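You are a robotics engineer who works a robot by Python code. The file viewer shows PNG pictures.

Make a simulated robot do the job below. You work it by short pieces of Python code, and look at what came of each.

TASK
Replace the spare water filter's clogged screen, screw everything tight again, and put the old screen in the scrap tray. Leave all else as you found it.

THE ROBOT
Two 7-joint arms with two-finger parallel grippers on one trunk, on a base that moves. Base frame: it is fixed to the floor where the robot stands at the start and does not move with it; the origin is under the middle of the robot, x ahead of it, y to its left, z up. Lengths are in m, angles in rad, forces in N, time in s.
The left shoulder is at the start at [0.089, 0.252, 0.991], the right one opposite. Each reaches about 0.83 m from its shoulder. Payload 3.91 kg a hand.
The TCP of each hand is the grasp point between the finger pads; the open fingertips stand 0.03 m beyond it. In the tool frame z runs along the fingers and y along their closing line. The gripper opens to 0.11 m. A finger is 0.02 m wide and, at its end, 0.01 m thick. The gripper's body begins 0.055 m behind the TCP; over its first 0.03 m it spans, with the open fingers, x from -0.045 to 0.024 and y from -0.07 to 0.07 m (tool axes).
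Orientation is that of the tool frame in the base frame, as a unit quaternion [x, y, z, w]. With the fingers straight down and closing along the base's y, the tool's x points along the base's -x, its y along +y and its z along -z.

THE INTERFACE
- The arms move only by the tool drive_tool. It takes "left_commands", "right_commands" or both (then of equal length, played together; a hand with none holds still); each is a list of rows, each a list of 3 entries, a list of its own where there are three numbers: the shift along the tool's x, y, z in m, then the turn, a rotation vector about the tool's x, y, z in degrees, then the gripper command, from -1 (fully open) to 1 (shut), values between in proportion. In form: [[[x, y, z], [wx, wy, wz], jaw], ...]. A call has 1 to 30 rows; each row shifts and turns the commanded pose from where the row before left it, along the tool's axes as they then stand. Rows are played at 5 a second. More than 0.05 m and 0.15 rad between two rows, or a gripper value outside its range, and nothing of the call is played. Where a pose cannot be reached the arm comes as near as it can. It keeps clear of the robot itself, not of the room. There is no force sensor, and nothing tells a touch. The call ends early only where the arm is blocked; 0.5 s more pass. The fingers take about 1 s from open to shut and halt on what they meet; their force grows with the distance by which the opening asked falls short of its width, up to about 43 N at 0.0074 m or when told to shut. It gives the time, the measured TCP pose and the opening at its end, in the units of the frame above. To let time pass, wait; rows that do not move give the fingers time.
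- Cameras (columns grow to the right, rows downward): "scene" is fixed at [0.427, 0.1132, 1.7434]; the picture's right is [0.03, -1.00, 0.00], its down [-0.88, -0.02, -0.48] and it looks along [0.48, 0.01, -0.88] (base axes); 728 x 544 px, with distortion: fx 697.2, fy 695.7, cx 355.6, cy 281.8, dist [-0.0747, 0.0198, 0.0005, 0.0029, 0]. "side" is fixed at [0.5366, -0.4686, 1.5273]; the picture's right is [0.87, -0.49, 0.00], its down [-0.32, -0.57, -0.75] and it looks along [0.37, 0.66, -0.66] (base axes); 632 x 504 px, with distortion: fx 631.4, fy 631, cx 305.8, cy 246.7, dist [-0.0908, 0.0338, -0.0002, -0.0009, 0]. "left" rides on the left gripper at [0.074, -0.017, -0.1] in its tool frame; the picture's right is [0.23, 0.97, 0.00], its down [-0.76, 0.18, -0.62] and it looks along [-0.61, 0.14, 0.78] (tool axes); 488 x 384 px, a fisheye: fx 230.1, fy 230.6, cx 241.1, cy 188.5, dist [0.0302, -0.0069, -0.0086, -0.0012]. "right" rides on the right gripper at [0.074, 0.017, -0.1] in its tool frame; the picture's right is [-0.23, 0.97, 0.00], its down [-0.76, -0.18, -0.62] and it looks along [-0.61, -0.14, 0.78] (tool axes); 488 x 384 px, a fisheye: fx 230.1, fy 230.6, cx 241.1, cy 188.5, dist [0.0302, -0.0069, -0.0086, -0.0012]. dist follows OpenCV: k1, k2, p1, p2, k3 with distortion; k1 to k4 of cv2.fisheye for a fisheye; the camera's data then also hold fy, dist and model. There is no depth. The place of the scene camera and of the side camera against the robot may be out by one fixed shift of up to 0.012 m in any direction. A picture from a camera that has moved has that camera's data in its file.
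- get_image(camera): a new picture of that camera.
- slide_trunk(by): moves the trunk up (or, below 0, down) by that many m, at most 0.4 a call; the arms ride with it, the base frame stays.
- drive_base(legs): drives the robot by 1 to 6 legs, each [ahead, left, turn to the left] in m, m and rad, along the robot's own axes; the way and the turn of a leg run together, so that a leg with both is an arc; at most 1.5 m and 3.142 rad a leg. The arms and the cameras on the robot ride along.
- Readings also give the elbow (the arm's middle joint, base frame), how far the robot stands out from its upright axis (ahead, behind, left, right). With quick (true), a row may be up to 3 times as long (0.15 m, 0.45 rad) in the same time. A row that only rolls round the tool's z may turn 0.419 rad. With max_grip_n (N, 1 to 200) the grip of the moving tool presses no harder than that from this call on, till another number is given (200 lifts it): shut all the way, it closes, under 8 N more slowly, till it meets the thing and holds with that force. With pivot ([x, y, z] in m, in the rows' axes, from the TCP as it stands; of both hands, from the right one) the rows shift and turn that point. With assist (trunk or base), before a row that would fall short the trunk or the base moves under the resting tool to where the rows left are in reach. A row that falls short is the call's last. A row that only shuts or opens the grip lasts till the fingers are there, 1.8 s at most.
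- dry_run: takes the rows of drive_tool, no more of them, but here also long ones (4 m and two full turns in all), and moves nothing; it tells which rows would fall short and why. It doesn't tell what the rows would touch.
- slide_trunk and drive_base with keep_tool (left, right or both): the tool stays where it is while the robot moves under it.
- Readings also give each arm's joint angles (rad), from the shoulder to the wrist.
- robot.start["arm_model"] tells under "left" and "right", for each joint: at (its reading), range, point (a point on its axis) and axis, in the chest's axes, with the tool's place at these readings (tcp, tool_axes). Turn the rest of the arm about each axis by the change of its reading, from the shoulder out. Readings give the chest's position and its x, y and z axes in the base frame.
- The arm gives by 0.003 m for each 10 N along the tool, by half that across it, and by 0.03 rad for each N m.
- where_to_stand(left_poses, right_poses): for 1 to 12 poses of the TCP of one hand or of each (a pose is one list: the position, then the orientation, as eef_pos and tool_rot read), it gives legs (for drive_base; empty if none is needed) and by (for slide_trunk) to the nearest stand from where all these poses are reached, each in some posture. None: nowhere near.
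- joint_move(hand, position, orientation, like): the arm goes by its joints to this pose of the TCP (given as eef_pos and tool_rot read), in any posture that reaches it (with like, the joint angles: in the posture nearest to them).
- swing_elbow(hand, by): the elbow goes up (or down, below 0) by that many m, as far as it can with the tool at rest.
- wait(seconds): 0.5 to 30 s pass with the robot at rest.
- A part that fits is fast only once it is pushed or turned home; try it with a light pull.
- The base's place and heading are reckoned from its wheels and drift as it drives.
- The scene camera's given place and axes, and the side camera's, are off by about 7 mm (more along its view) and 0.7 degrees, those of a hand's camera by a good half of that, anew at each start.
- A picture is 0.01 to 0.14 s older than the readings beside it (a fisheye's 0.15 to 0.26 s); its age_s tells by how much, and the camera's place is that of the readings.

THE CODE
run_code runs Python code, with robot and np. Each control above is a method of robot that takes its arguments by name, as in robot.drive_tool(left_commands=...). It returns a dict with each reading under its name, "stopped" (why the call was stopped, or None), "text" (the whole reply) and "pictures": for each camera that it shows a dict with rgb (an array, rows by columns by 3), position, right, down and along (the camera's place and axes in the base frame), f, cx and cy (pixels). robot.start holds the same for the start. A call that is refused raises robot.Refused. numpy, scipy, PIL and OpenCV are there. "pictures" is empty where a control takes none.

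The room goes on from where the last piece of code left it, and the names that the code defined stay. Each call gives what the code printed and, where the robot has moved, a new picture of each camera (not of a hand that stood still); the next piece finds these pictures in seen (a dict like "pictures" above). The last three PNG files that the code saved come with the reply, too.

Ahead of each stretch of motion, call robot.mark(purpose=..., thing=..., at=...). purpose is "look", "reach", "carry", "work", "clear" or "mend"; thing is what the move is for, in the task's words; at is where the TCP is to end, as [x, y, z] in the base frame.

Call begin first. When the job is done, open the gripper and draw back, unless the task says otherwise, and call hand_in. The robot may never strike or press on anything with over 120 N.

Request:
begin()

```text
The code runs in /workdir/runs/start0.
time: 0.0
left_eef_pos: [0.3927, 0.3801, 1.0277]
left_tool_rot: [-0.002, 1.0, 0.001, 0.0]
left_width: 0.11
left_joint angles: [0.496, 2.046, 0.583, 1.99, 2.178, -1.726, 0.646]
left_elbow: [0.1396, 0.5397, 1.1531]
right_eef_pos: [0.4908, -0.089, 0.9889]
right_tool_rot: [0.0, 1.0, 0.001, 0.001]
right_width: 0.1099
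right_joint angles: [2.33, 0.389, -1.159, 1.684, -1.388, 2.011, -1.782]
right_elbow: [0.4027, -0.3539, 1.042]
trunk travel left (down, up): [-0.25, 0.264]
robot x, y, heading: [0.0047, -0.0005, 0.001]
stands out: [0.535, 0.321, 0.62, 0.425]
chest position: [0.0738, -0.0005, 1.004]
chest axes: [[0.8068, 0.0, -0.5908], [0.0, 1.0, 0.0], [0.5908, 0.0, 0.8068]]
at 0 s; pictures: scene, right, left, side
```

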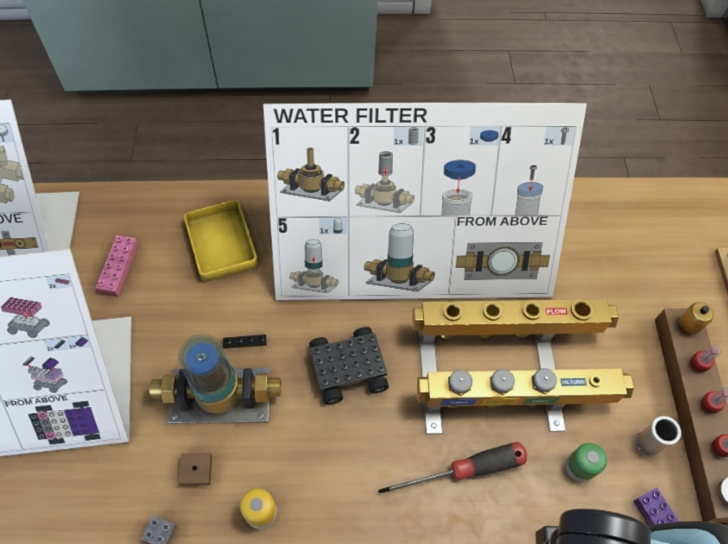

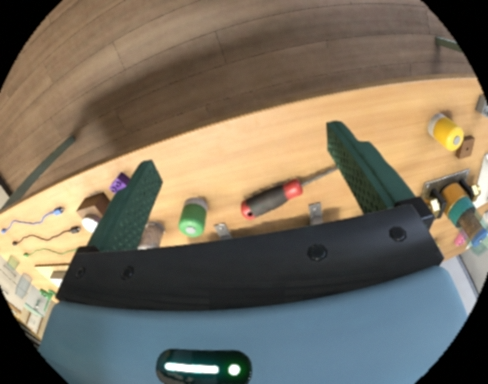

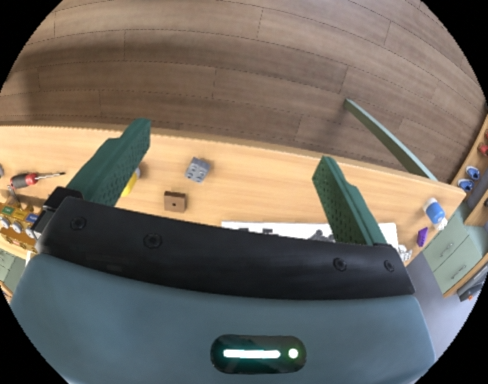

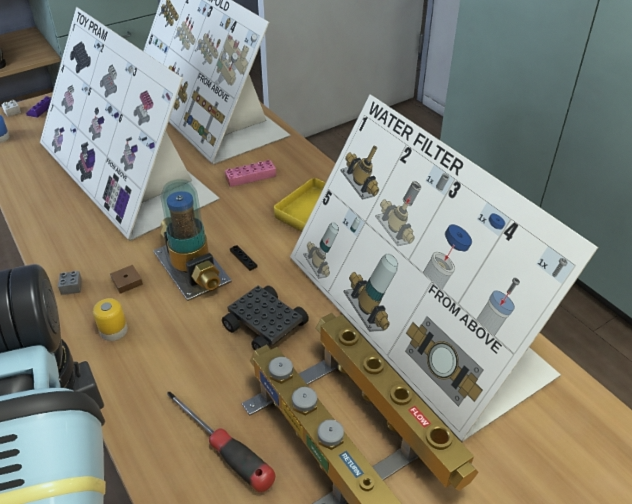

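```python
from PIL import Image
import cv2, json
print(robot.start.keys())
P=robot.start['pictures']
for k,v in P.items():
    print(k,{a:(b if a!='rgb' else b.shape) for a,b in v.items()})
def crop(img,box,s,name):
    im=Image.fromarray(img).crop(box); im=im.resize((im.width*s,im.height*s),Image.BICUBIC); im.save(name)
crop(P['scene']['rgb'],(255,95,595,305),4,'a.png')
crop(P['scene']['rgb'],(130,310,310,490),6,'b.png')
crop(P['side']['rgb'],(120,160,280,320),6,'c.png')
print(json.dumps(robot.start['arm_model'],default=lambda o:o.tolist()))
```

```text
dict_keys(['stopped', 'text', 'time', 'left_eef_pos', 'left_tool_rot', 'left_width', 'left_joint angles', 'left_elbow', 'right_eef_pos', 'right_tool_rot', 'right_width', 'right_joint angles', 'right_elbow', 'trunk travel left (down, up)', 'robot x, y, heading', 'stands out', 'chest position', 'chest axes', 'pictures', 'arm_model'])
scene {'position': array([0.427 , 0.1132, 1.7434]), 'right': array([ 0.0258, -0.9997,  0.    ]), 'down': array([-0.8788, -0.0227, -0.4766]), 'along': array([ 0.4764,  0.0123, -0.8791]), 'f': 697.2, 'cx': 355.6, 'cy': 281.8, 'fy': 695.7, 'dist': array([-0.0747,  0.0198,  0.0005,  0.0029,  0.    ]), 'model': 'radial', 'age_s': 0.094, 'rgb': (544, 728, 3)}
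right {'position': array([ 0.4167, -0.072 ,  1.0888]), 'right': array([ 0.2267,  0.9739, -0.    ]), 'down': array([ 0.761 , -0.1771,  0.624 ]), 'along': array([ 0.6078, -0.1416, -0.7814]), 'f': 230.1, 'cx': 241.1, 'cy': 188.5, 'fy': 230.6, 'dist': array([ 0.0302, -0.0069, -0.0086, -0.0012]), 'model': 'fisheye', 'age_s': 0.211, 'rgb': (384, 488, 3)}
left {'position': array([0.3192, 0.3627, 1.1274]), 'right': array([-2.295e-01,  9.733e-01, -4.000e-04]), 'down': array([0.7599, 0.1794, 0.6248]), 'along': array([ 0.6082,  0.1431, -0.7808]), 'f': 230.1, 'cx': 241.1, 'cy': 188.5, 'fy': 230.6, 'dist': array([ 0.0302, -0.0069, -0.0086, -0.0012]), 'model': 'fisheye', 'age_s': 0.237, 'rgb': (384, 488, 3)}
side {'position': array([ 0.5366, -0.4686,  1.5273]), 'right': array([ 0.8735, -0.4868,  0.    ]), 'down': array([-0.3203, -0.5747, -0.753 ]), 'along': array([ 0.3666,  0.6578, -0.658 ]), 'f': 631.4, 'cx': 305.8, 'cy': 246.7, 'fy': 631.0, 'dist': array([-0.0908,  0.0338, -0.0002, -0.0009,  0.    ]), 'model': 'radial', 'age_s': 0.093, 'rgb': (504, 632, 3)}
{"left": {"at": [0.49567, 2.045, 0.58329, 1.99037, 2.17817, -1.72543, 0.6456], "range": [[-1.15192, 2.96706], [-0.40143, 2.56563], [-2.56563, 2.56563], [0.03491, 2.51327], [-2.86234, 2.86234], [-2.00713, 2.00713], [-3.00197, 3.00197]], "point": [[0.02, 0.182, 0.0], [0.02, 0.252, 0.0], [-0.0017, 0.3408, 0.0401], [-0.0373, 0.5405, 0.1585], [0.0166, 0.5036, 0.2379], [0.1307, 0.3799, 0.3617], [0.1633, 0.3799, 0.3174]], "axis": [[0.0, -1.0, 0.0], [0.8796, 0.0, 0.4757], [0.2172, -0.8896, -0.4017], [0.8377, 0.3812, -0.3912], [-0.5462, 0.5922, -0.5925], [-0.4829, -0.8005, -0.355], [-0.5922, -0.0001, 0.8058]], "slides": [false, false, false, false, false, false, false], "tcp": [0.2432, 0.3799, 0.2086], "tool_axes": [[-0.8058, -0.0029, -0.5922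], [-0.0024, 1.0, -0.0017], [0.5922, 0.0001, -0.8058]]}, "right": {"at": [2.32967, 0.38851, -1.1589, 1.68337, -1.38771, 2.00992, -1.78128], "range": [[-1.15192, 2.96706], [-0.40143, 2.56563], [-2.56563, 2.56563], [0.03491, 2.51327], [-2.86234, 2.86234], [-2.00713, 2.00713], [-3.00197, 3.00197]], "point": [[0.02, -0.182, 0.0], [0.02, -0.252, 0.0], [0.087, -0.2898, 0.0636], [0.2428, -0.3526, 0.2278], [0.253, -0.274, 0.2933], [0.2323, -0.0891, 0.3882], [0.2649, -0.0891, 0.3438]], "axis": [[0.0, -1.0, 0.0], [0.6881, 0.0, -0.7256], [0.6715, -0.3787, 0.6369], [-0.7406, -0.3705, 0.5606], [-0.0989, 0.8853, 0.4544], [-0.7883, 0.2089, -0.5787], [0.5917, -0.0004, -0.8062]], "slides": [false, false, false, false, false, false, false], "tcp": [0.3448, -0.0891, 0.235], "tool_axes": [[-0.8062, 0.0, -0.5917], [0.0003, 1.0, -0.0003], [0.5917, -0.0004, -0.8062]]}}
at 0 s; pictures: a.png, b.png, c.png
```

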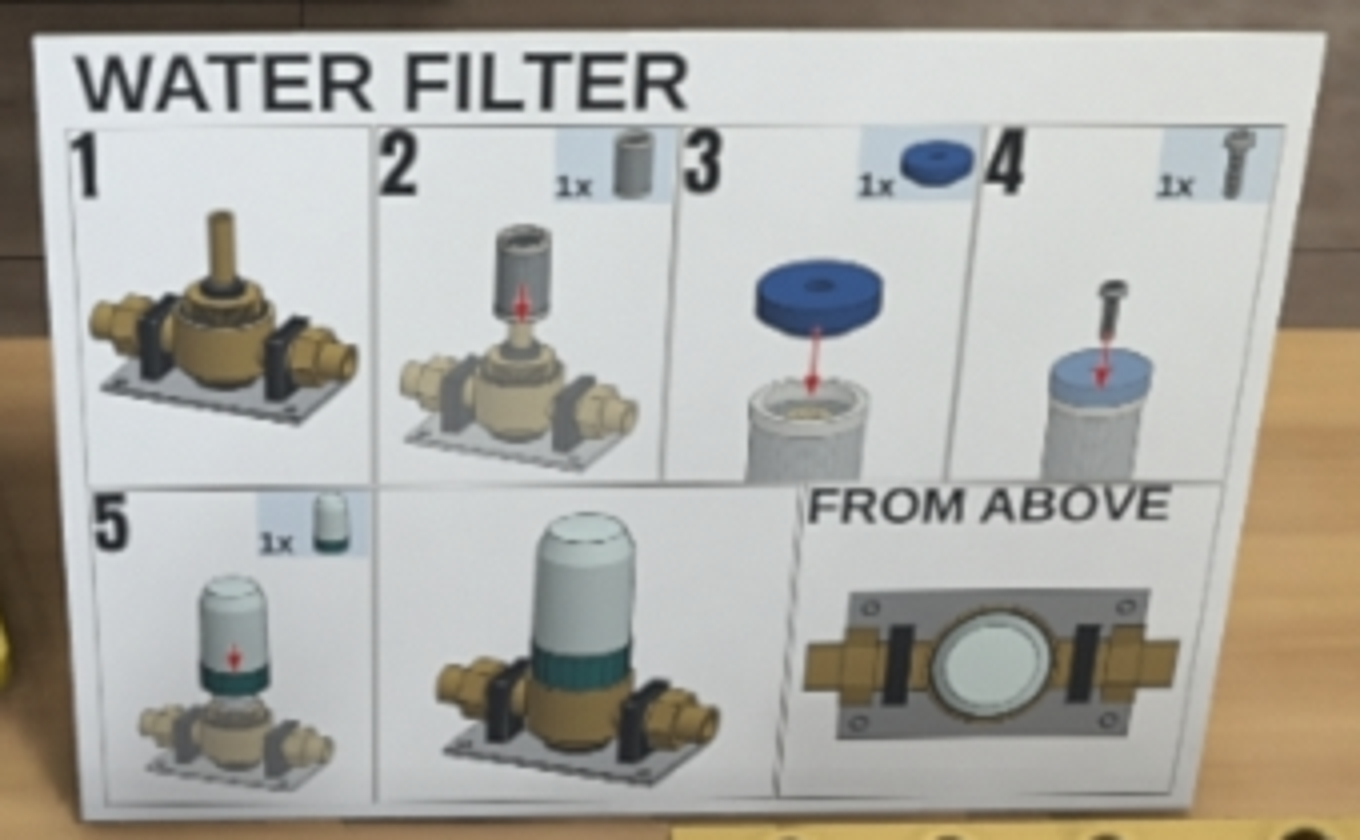

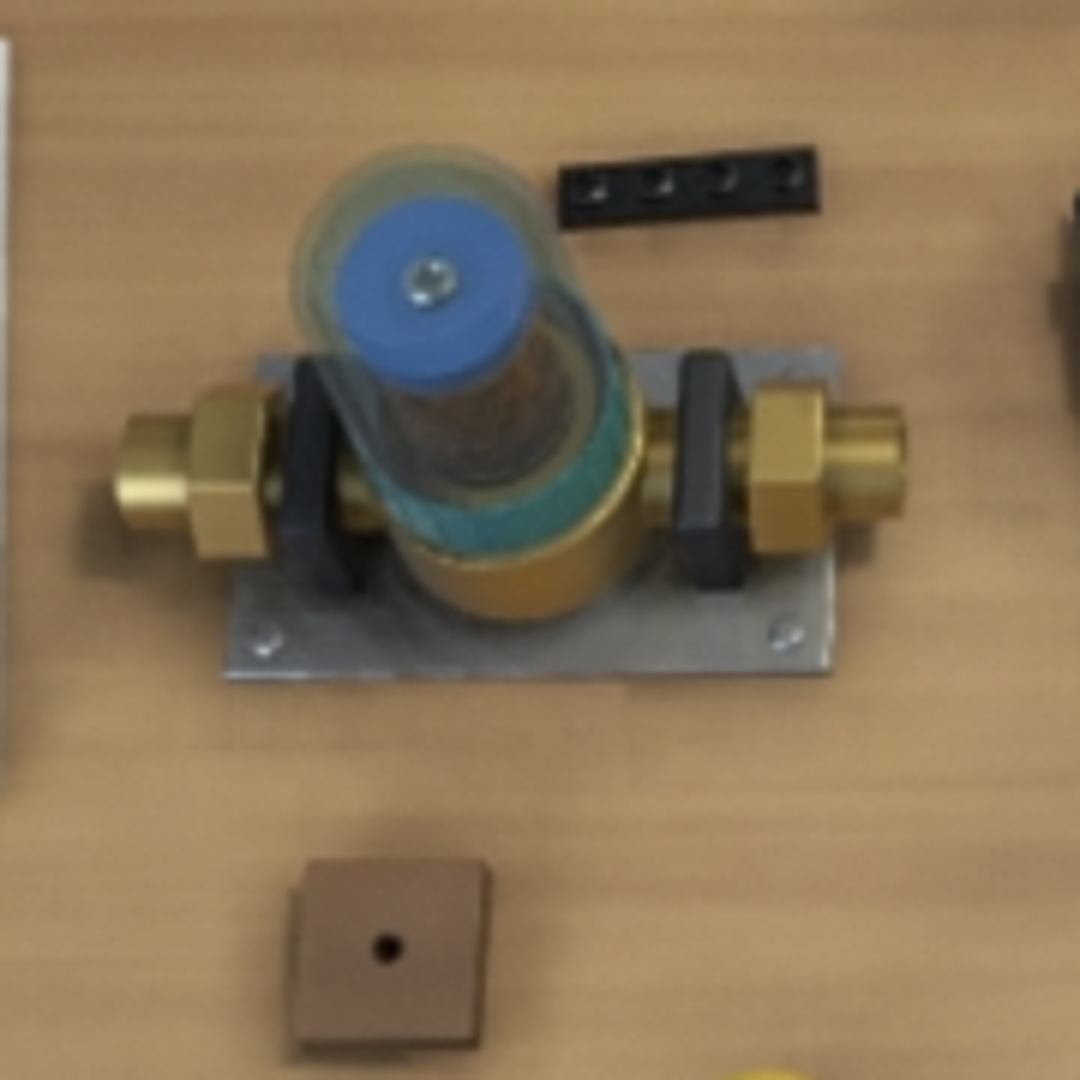

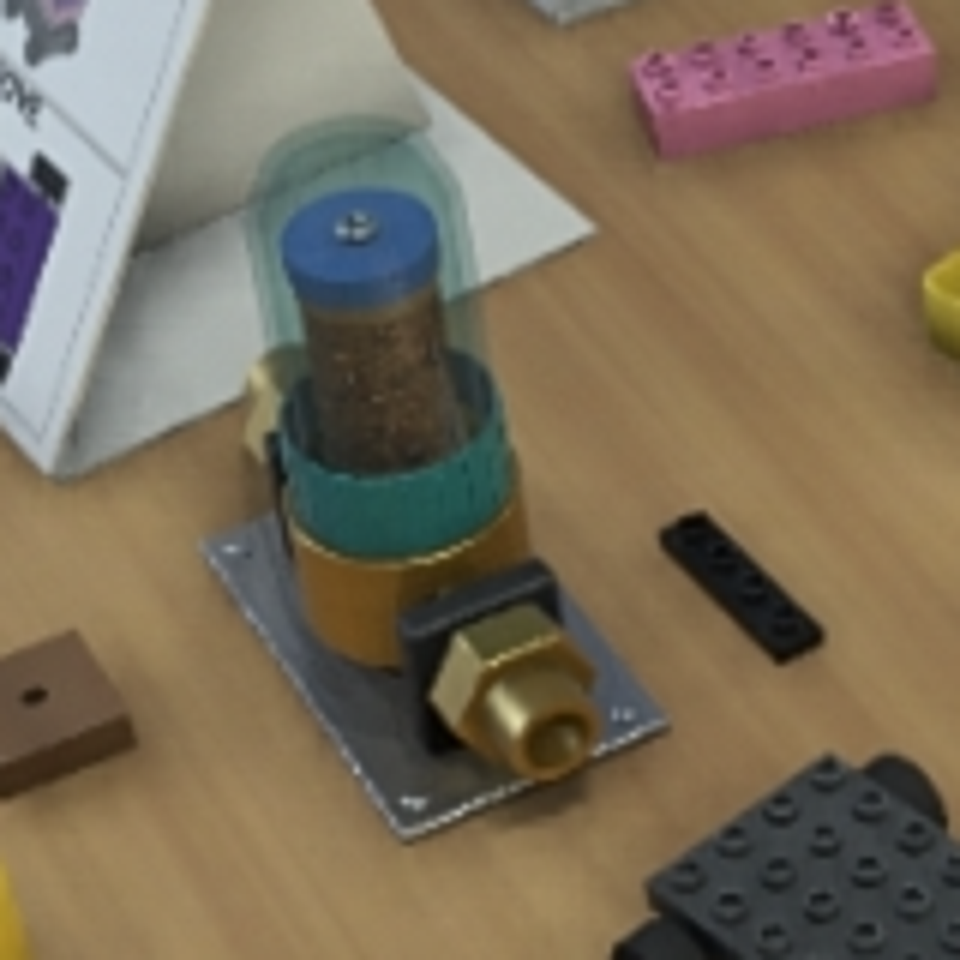

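```python
crop(P['scene']['rgb'],(365,425,545,510),7,'a.png')
crop(P['scene']['rgb'],(600,380,728,530),7,'b.png')
crop(P['side']['rgb'],(150,375,300,504),7,'c.png')
```

```text
at 0 s; pictures: a.png, b.png, c.png
```

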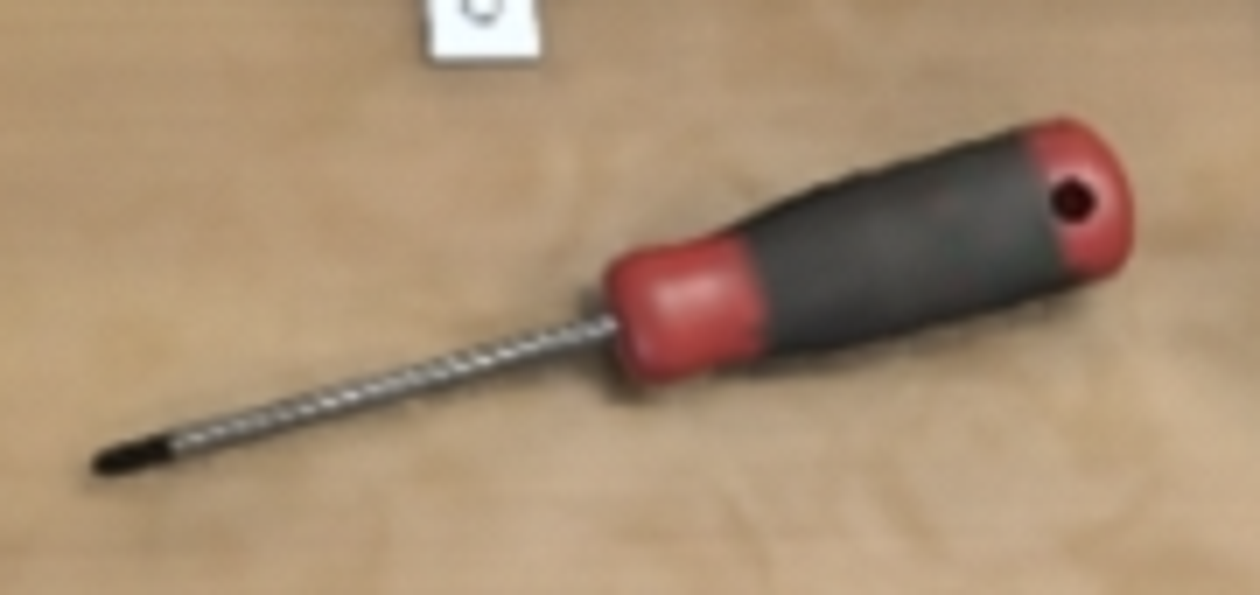

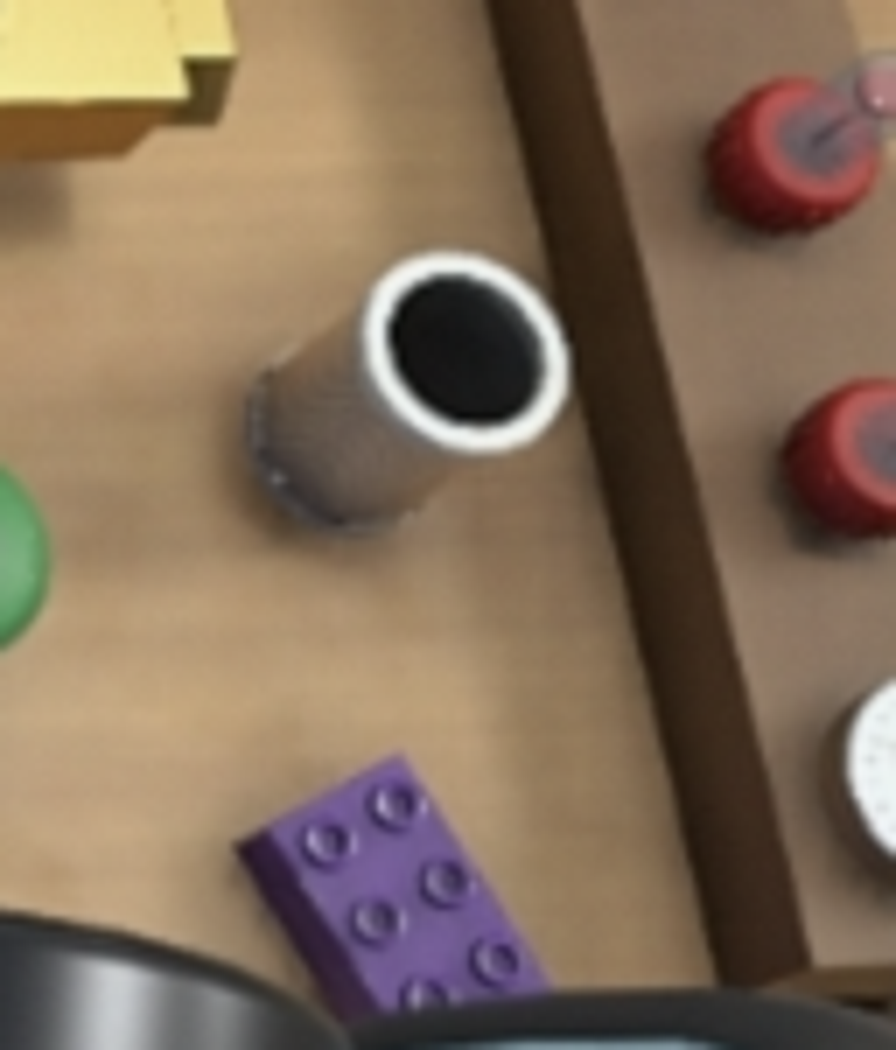

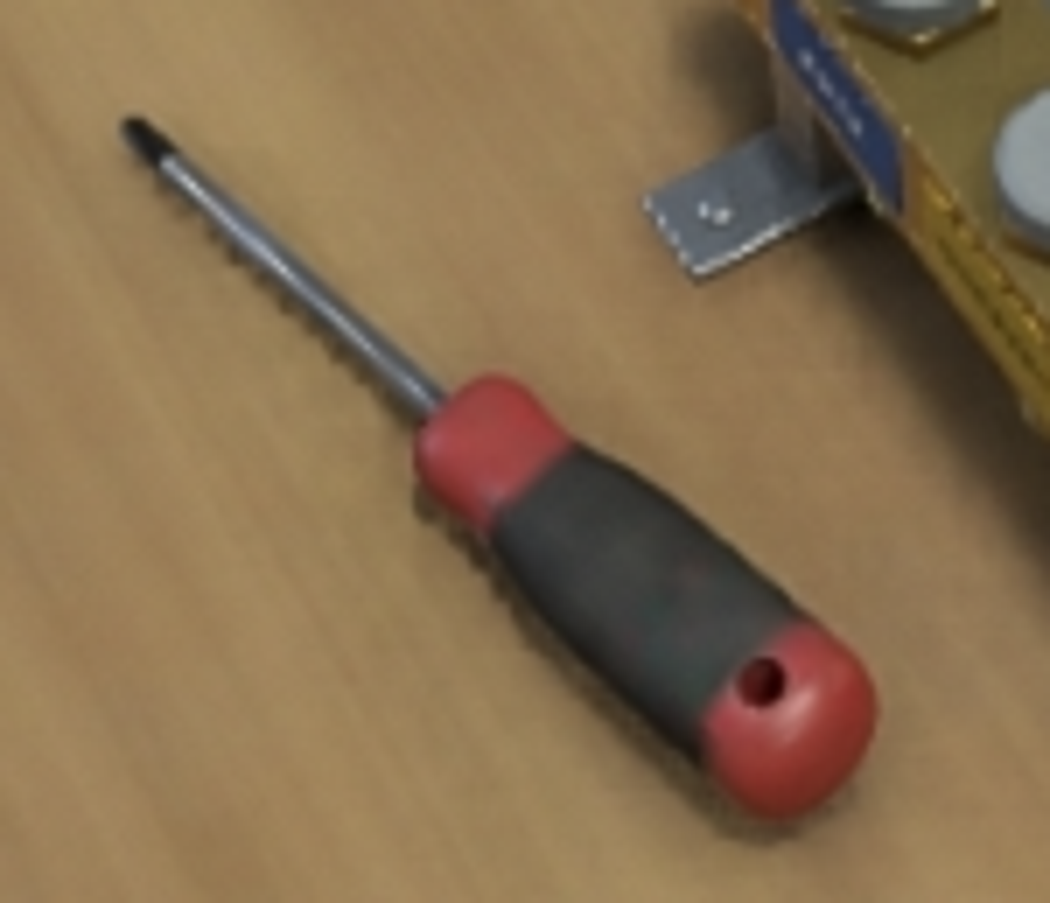

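```python
crop(P['right']['rgb'],(0,60,488,310),3,'a.png')
crop(P['left']['rgb'],(0,60,488,310),3,'b.png')
crop(P['scene']['rgb'],(0,0,728,544),2,'c.png')
```

```text
at 0 s; pictures: a.png, b.png, c.png
```

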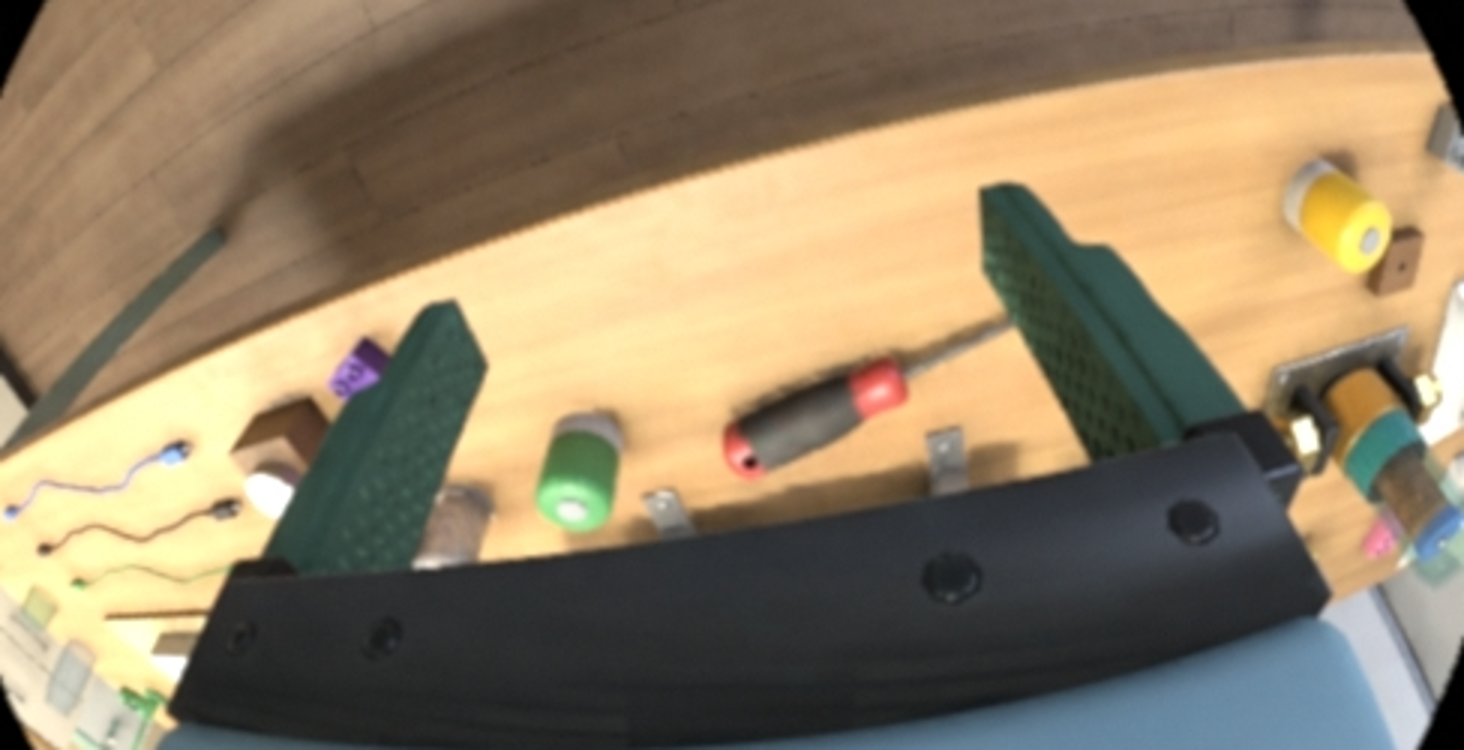

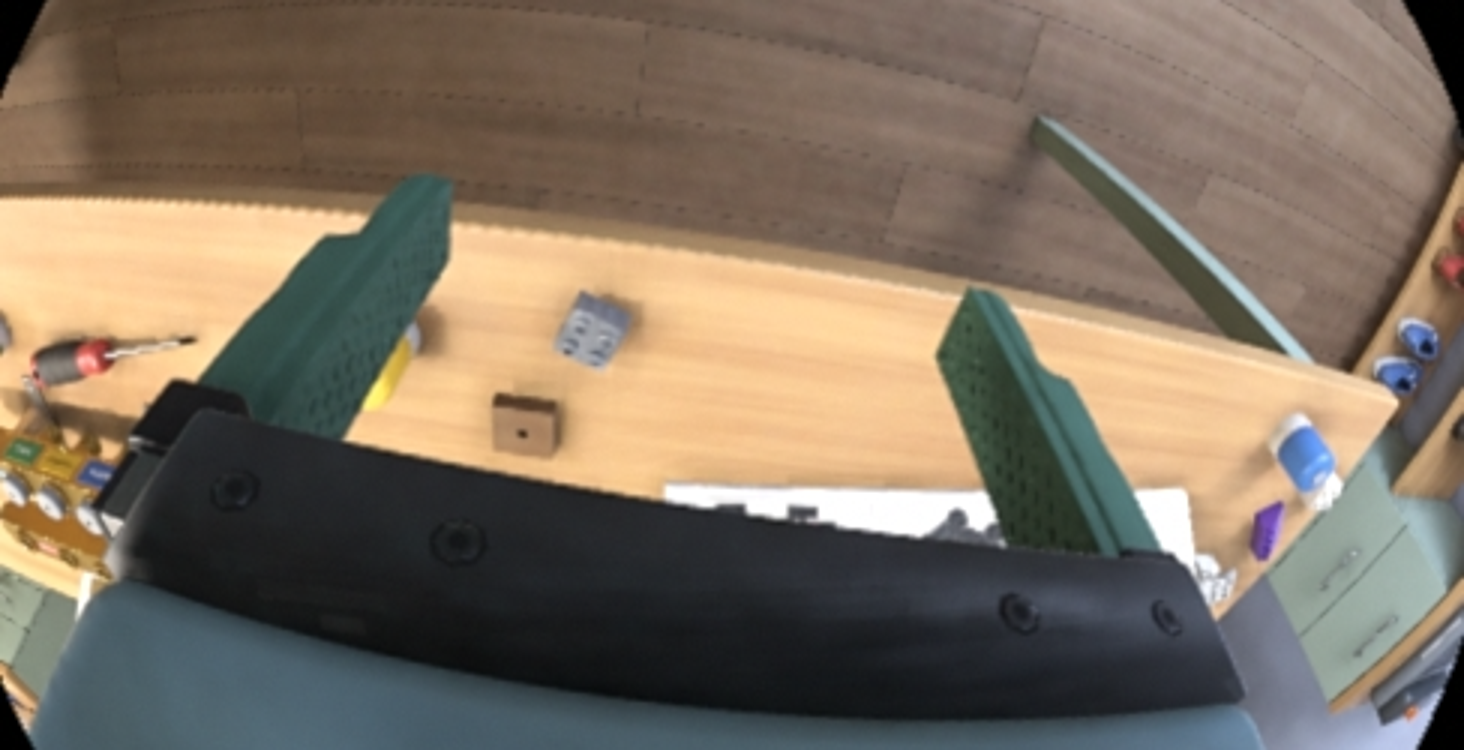

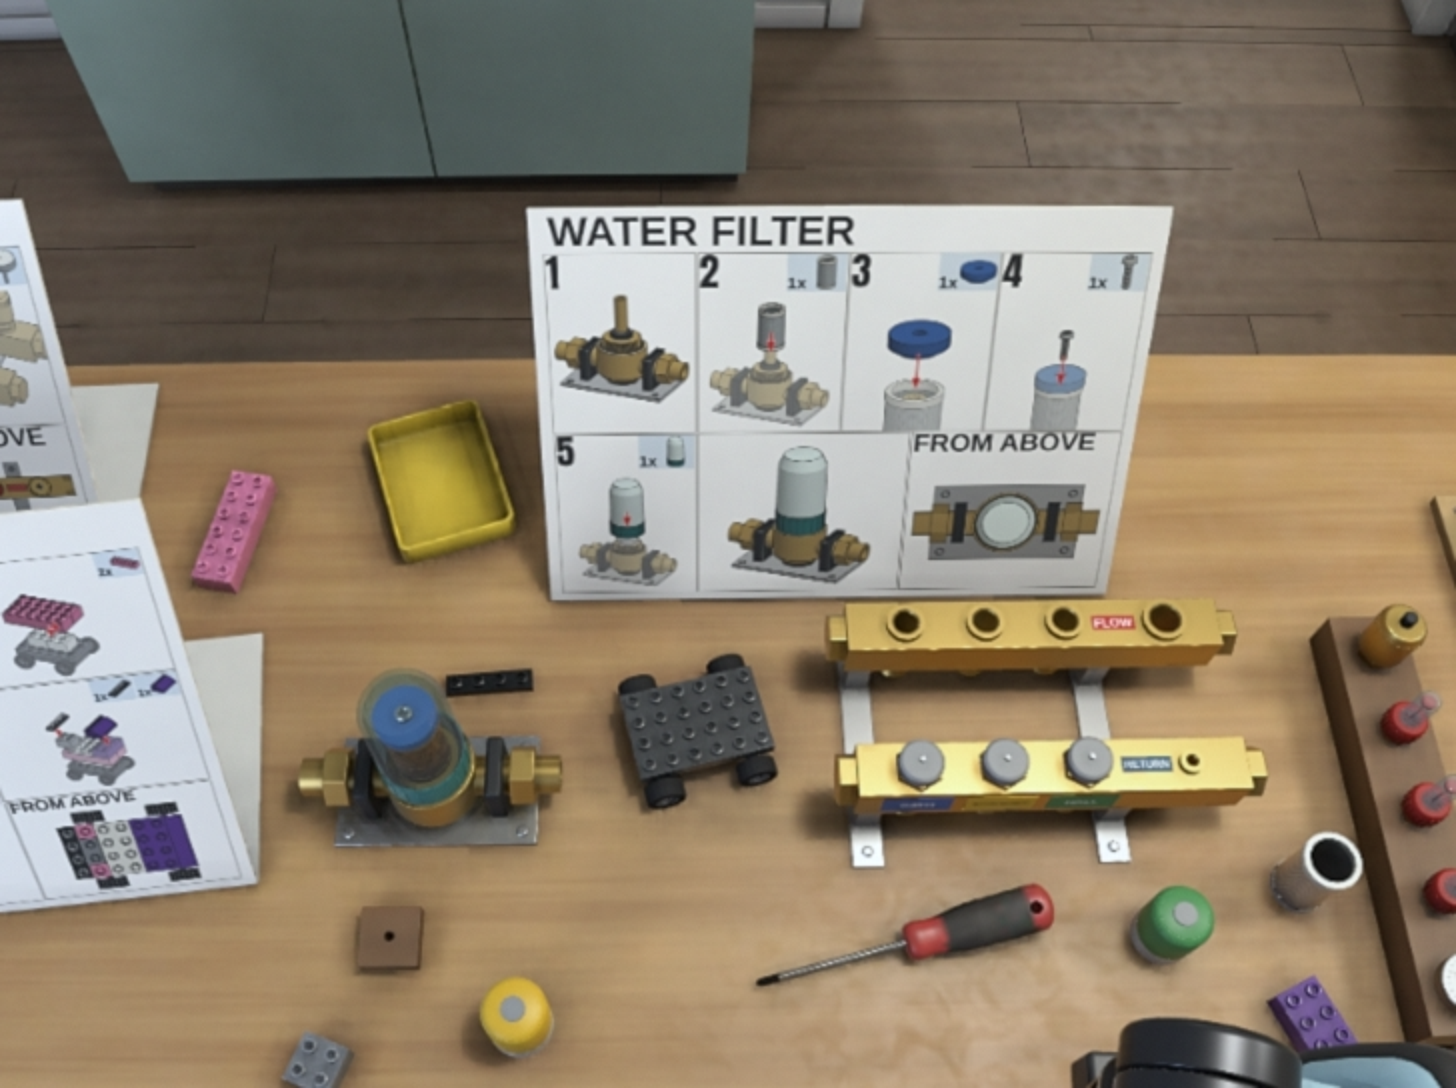

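```python
from scipy.spatial.transform import Rotation as Rot
from scipy.optimize import least_squares
np.set_printoptions(precision=4,suppress=True,linewidth=160)
def Kof(c): return np.array([[c['f'],0,c['cx']],[0,c['fy'],c['cy']],[0,0,1.]])
def Rof(c):
    M=np.array([c['right'],c['down'],c['along']]).T
    u,s,vt=np.linalg.svd(M); return u@vt
def ray(c,uv):
    p=np.array(uv,float).reshape(1,1,2)
    if c['model']=='fisheye':
        x=(uv[0]-c['cx'])/c['f']; y=(uv[1]-c['cy'])/c['fy']; td=np.hypot(x,y); t=td; k=c['dist']
        for i in range(20):
            f=t*(1+k[0]*t**2+k[1]*t**4+k[2]*t**6+k[3]*t**8)-td
            t-=f/(1+3*k[0]*t**2+5*k[1]*t**4+7*k[2]*t**6+9*k[3]*t**8)
        d=np.array([np.sin(t)*x/max(td,1e-9),np.sin(t)*y/max(td,1e-9),np.cos(t)])
    else:
        q=cv2.undistortPoints(p,Kof(c),c['dist']).ravel(); d=np.array([q[0],q[1],1.]); d/=np.linalg.norm(d)
    return np.array(c['position']),Rof(c)@d
def proj(c,X):
    X=np.atleast_2d(X).astype(float); Y=(X-c['position'])@Rof(c); k=c['dist']
    if c['model']=='fisheye':
        r=np.hypot(Y[:,0],Y[:,1]); t=np.arctan2(r,Y[:,2]); td=t*(1+k[0]*t**2+k[1]*t**4+k[2]*t**6+k[3]*t**8)
        x=Y[:,0]/np.maximum(r,1e-12)*td; y=Y[:,1]/np.maximum(r,1e-12)*td
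    else:
        a=Y[:,0]/Y[:,2]; b=Y[:,1]/Y[:,2]; r2=a*a+b*b; g=1+k[0]*r2+k[1]*r2**2+k[4]*r2**3
        x=a*g+2*k[2]*a*b+k[3]*(r2+2*a*a); y=b*g+k[2]*(r2+2*b*b)+2*k[3]*a*b
    return np.stack([x*c['f']+c['cx'],y*c['fy']+c['cy']],1)
def tri(obs):
    A=np.zeros((3,3)); b=np.zeros(3); rs=[]
    for c,uv in obs:
        o,d=ray(c,uv); M=np.eye(3)-np.outer(d,d); A+=M; b+=M@o; rs.append((o,M))
    X=np.linalg.solve(A,b)
    return X,np.array([np.linalg.norm(M@(X-o)) for o,M in rs])
def onz(c,uv,z):
    o,d=ray(c,uv); return o+d*(z-o[2])/d[2]
def uncrop(p,box,s): return ((p[0]+0.5)/s-0.5+box[0],(p[1]+0.5)/s-0.5+box[1])
S,D,L0,R0=P['scene'],P['side'],P['left'],P['right']
sb=lambda p:uncrop(p,(130,310),6); db=lambda p:uncrop(p,(120,160),6)
print('screw',tri([(S,sb((430,281))),(D,db((355,227)))]))
print('blockhole',tri([(S,sb((388,947))),(D,db((35,695)))]))
print('blockhole4',tri([(S,sb((388,947))),(D,db((35,695))),(L0,uncrop((522,433),(0,60),3)),(R0,uncrop((1402,267),(0,60),3))]))
print('blockholeLR',tri([(L0,uncrop((522,433),(0,60),3)),(R0,uncrop((1402,267),(0,60),3))]))
print('plate NR',tri([(S,sb((831,671))),(D,db((402,838)))]))
print('plate NL',tri([(S,sb((224,677))),(D,db((200,543)))]))
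print('plate FR',tri([(S,sb((838,347))),(D,db((668,722)))]))
sa=lambda p:uncrop(p,(365,425),7); da=lambda p:uncrop(p,(150,375),7)
print('tip',tri([(S,sa((92,466))),(D,da((125,120)))]))
print('tip3',tri([(S,sa((92,466))),(D,da((125,120))),(L0,uncrop((195,340),(0,60),3))]))
print('shaft root',tri([(S,sa((618,322))),(D,da((440,410)))]))
print('hole',tri([(S,sa((1073,200))),(D,da((761,682)))]))
print('hole3',tri([(S,sa((1073,200))),(D,da((761,682))),(R0,uncrop((749,461),(0,60),3))]))
print('yellow top',tri([(S,(256,504)),(D,(108,308))]),tri([(S,(256,504)),(D,(108,308)),(R0,uncrop((1371,242),(0,60),3))]))
print('green top',tri([(S,(592,457)),(R0,uncrop((571,512),(0,60),3))]))
```

```text
screw (array([0.7482, 0.3129, 0.9438]), array([0.0017, 0.0017]))
blockhole (array([0.6431, 0.3368, 0.8048]), array([0.0014, 0.0014]))
blockhole4 (array([0.6356, 0.3188, 0.8176]), array([0.0156, 0.0045, 0.0164, 0.0039]))
blockholeLR (array([0.6245, 0.3055, 0.8221]), array([0.0022, 0.0022]))
plate NR (array([0.7139, 0.2432, 0.7965]), array([0.0005, 0.0005]))
plate NL (array([0.7066, 0.3857, 0.7963]), array([0.0017, 0.0017]))
plate FR (array([0.7942, 0.248 , 0.798 ]), array([0.0004, 0.0004]))
tip (array([0.6237, 0.0889, 0.7928]), array([0.0005, 0.0005]))
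tip3 (array([0.6151, 0.0762, 0.8145]), array([0.0137, 0.0073, 0.0147]))
shaft root (array([ 0.6511, -0.0113,  0.8049]), array([0.0007, 0.0007]))
hole (array([ 0.6749, -0.0976,  0.818 ]), array([0.0023, 0.0023]))
hole3 (array([ 0.6721, -0.1057,  0.8282]), array([0.0102, 0.0041, 0.0122]))
yellow top (array([0.5928, 0.2444, 0.8365]), array([0.0004, 0.0004])) (array([0.5927, 0.2439, 0.8386]), array([0.0004, 0.0012, 0.001 ]))
green top (array([ 0.6544, -0.194 ,  0.8629]), array([0.0118, 0.0118]))
at 0 s; pictures: none, as the robot has not moved
```

```python
def topview(c,z,xr=(0.40,1.15),yr=(-0.45,0.65),res=0.001):
    xs=np.arange(xr[1],xr[0],-res); ys=np.arange(yr[1],yr[0],-res)
    X,Y=np.meshgrid(xs,ys,indexing='ij')
    pts=np.stack([X.ravel(),Y.ravel(),np.full(X.size,z)],1)
    uv=proj(c,pts).astype(np.float32)
    return cv2.remap(c['rgb'],uv[:,0].reshape(X.shape),uv[:,1].reshape(X.shape),cv2.INTER_CUBIC)
def grid(im,xr,yr,res,step=0.05):
    im=im.copy()
    for x in np.arange(np.ceil(xr[0]/step)*step,xr[1],step):
        r=int(round((xr[1]-x)/res)); cv2.line(im,(0,r),(im.shape[1],r),(0,255,255),1); cv2.putText(im,'%.2f'%x,(2,r-2),0,0.4,(255,0,0),1)
    for y in np.arange(np.ceil(yr[0]/step)*step,yr[1],step):
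        r=int(round((yr[1]-y)/res)); cv2.line(im,(r,0),(r,im.shape[0]),(0,255,255),1); cv2.putText(im,'%.2f'%y,(r+2,12),0,0.4,(255,0,0),1)
    return im
xr=(0.40,1.15);yr=(-0.45,0.65)
Image.fromarray(grid(topview(S,0.795),xr,yr,0.001,0.1)).save('a.png')
xr2=(0.40,0.85)
Image.fromarray(np.vstack([grid(topview(c,0.795,xr2),xr2,yr,0.001,0.1) for c in (L0,R0)])).save('b.png')
Image.fromarray(grid(topview(D,0.795),xr,yr,0.001,0.1)).save('c.png')
```

```text
at 0 s; pictures: a.png, b.png, c.png
```

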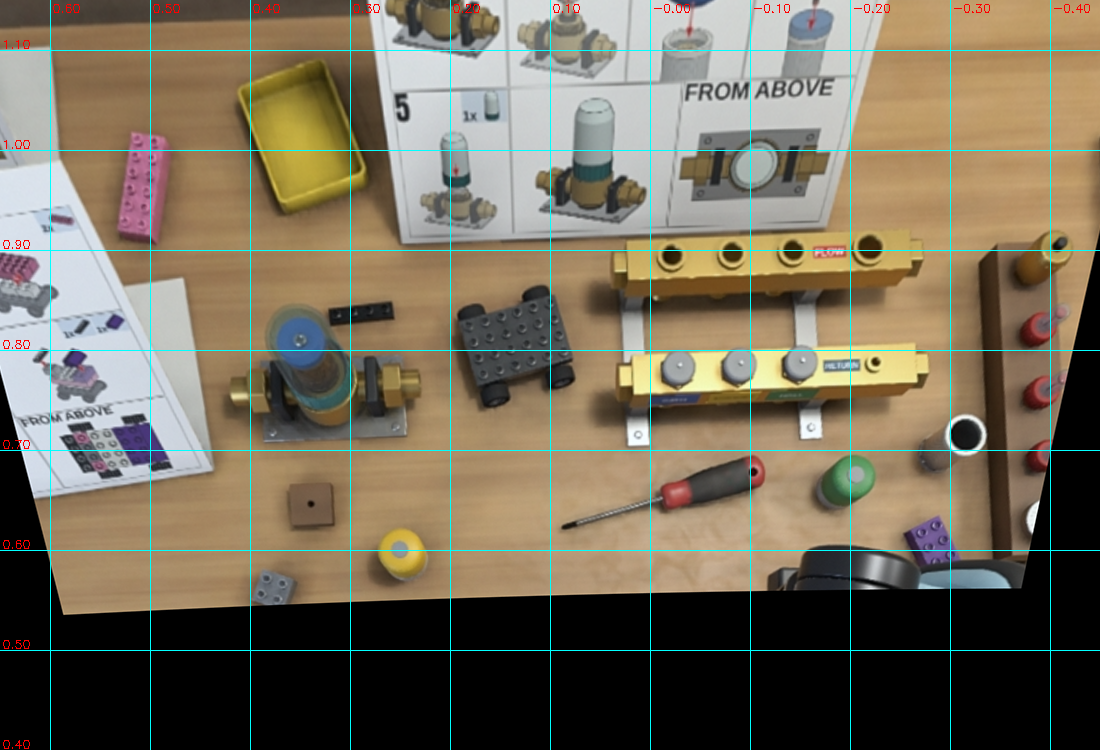

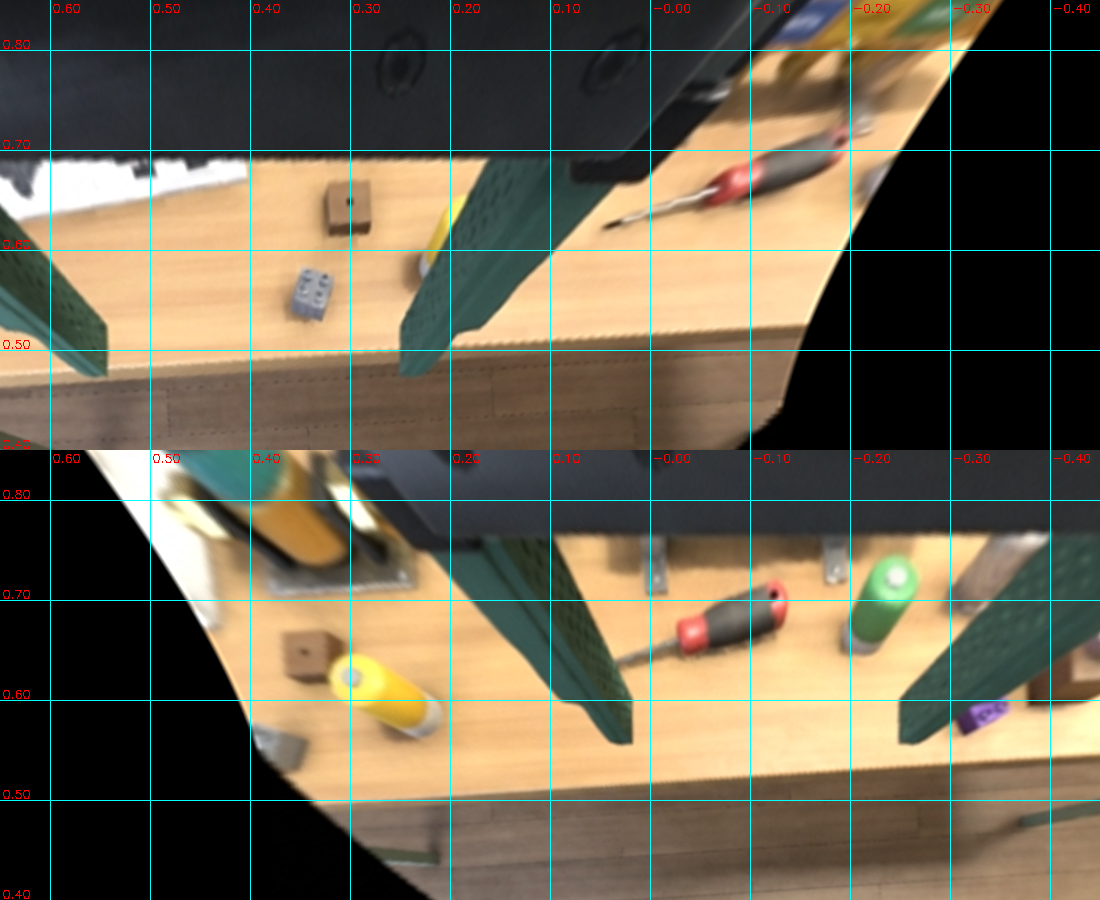

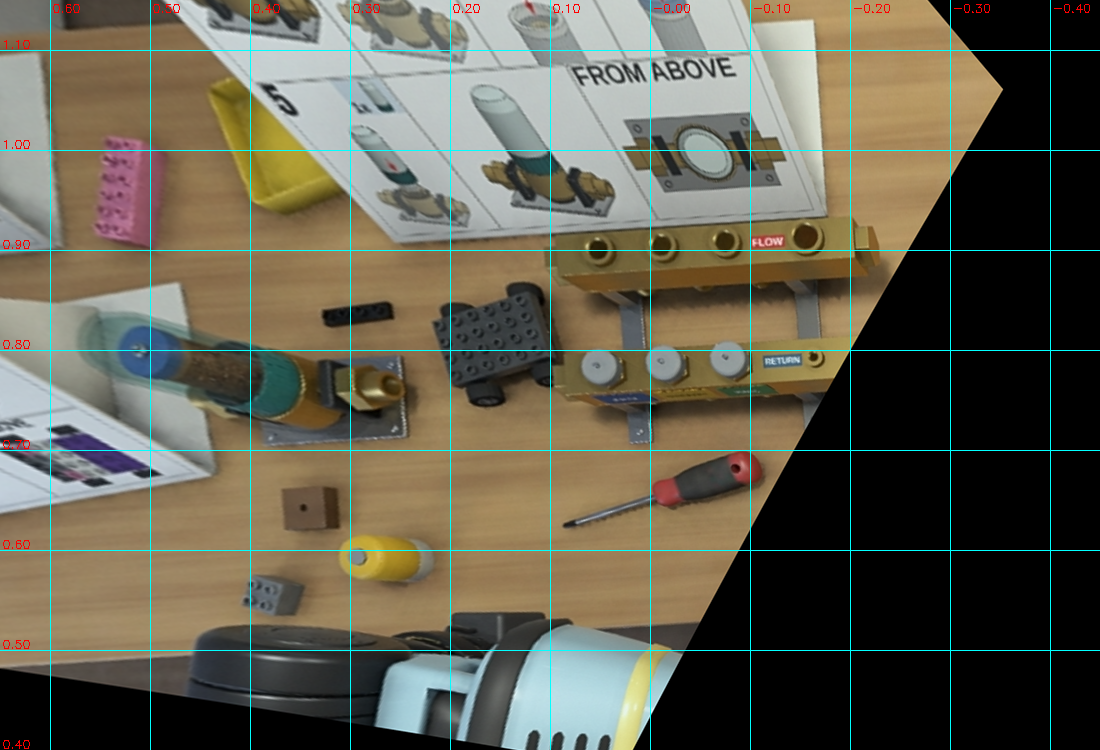

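```python
AM=robot.start['arm_model']
def Rz(a): return Rot.from_euler('z',a,degrees=True).as_matrix()
RD=np.diag([-1.,1,-1])
def tool(yaw=0,tilt=0,roll=0):
    # fingers point down, leaned by tilt toward heading yaw; then rolled about tool z
    return Rz(yaw)@Rot.from_euler('y',-tilt,degrees=True).as_matrix()@RD@Rz(roll)
def q(R): return Rot.from_matrix(R).as_quat().tolist()
def pose(p,R): return list(map(float,p))+q(R)
print(tool(0,30))
F=np.array([0.742,0.29])
Lp=[pose([*F,0.93],tool()),pose([*F,1.07],tool()),pose([*F,1.16],tool())]
Rp=[pose([0.665,-0.06,0.83],tool(15)),pose([0.685,-0.305,0.86],tool(0)),pose([*F,0.93],tool(35,30)),pose([*F,1.02],tool(35,30)),pose([0.98,0.325,0.87],tool(30,35))]
print(robot.where_to_stand(left_poses=Lp))
print(robot.where_to_stand(left_poses=Lp,right_poses=Rp))
print(robot.where_to_stand(left_poses=Lp,right_poses=Rp[:4]))
print(robot.where_to_stand(left_poses=Lp+[pose([0.98,0.325,0.87],tool(0,0))],right_poses=Rp[:2]))
```

```text
[[-0.866  0.     0.5  ]
 [ 0.     1.     0.   ]
 [-0.5    0.    -0.866]]
{'stopped': None, 'text': 'legs: [[0.225, 0.0, 0.0]]\nby: 0.1', 'legs': [[0.225, 0.0, 0.0]], 'by': 0.1, 'pictures': {}}
{'stopped': None, 'text': 'legs: [[0.3, 0.225, 0.0]]\nby: 0.0', 'legs': [[0.3, 0.225, 0.0]], 'by': 0.0, 'pictures': {}}
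{'stopped': None, 'text': 'legs: [[0.3, 0.15, 0.0]]\nby: 0.0', 'legs': [[0.3, 0.15, 0.0]], 'by': 0.0, 'pictures': {}}
{'stopped': None, 'text': 'legs: [[0.375, 0.0, 0.0], [0.0, 0.0, -0.262]]\nby: 0.0', 'legs': [[0.375, 0.0, 0.0], [0.0, 0.0, -0.262]], 'by': 0.0, 'pictures': {}}
at 0 s; pictures: scene, side
```

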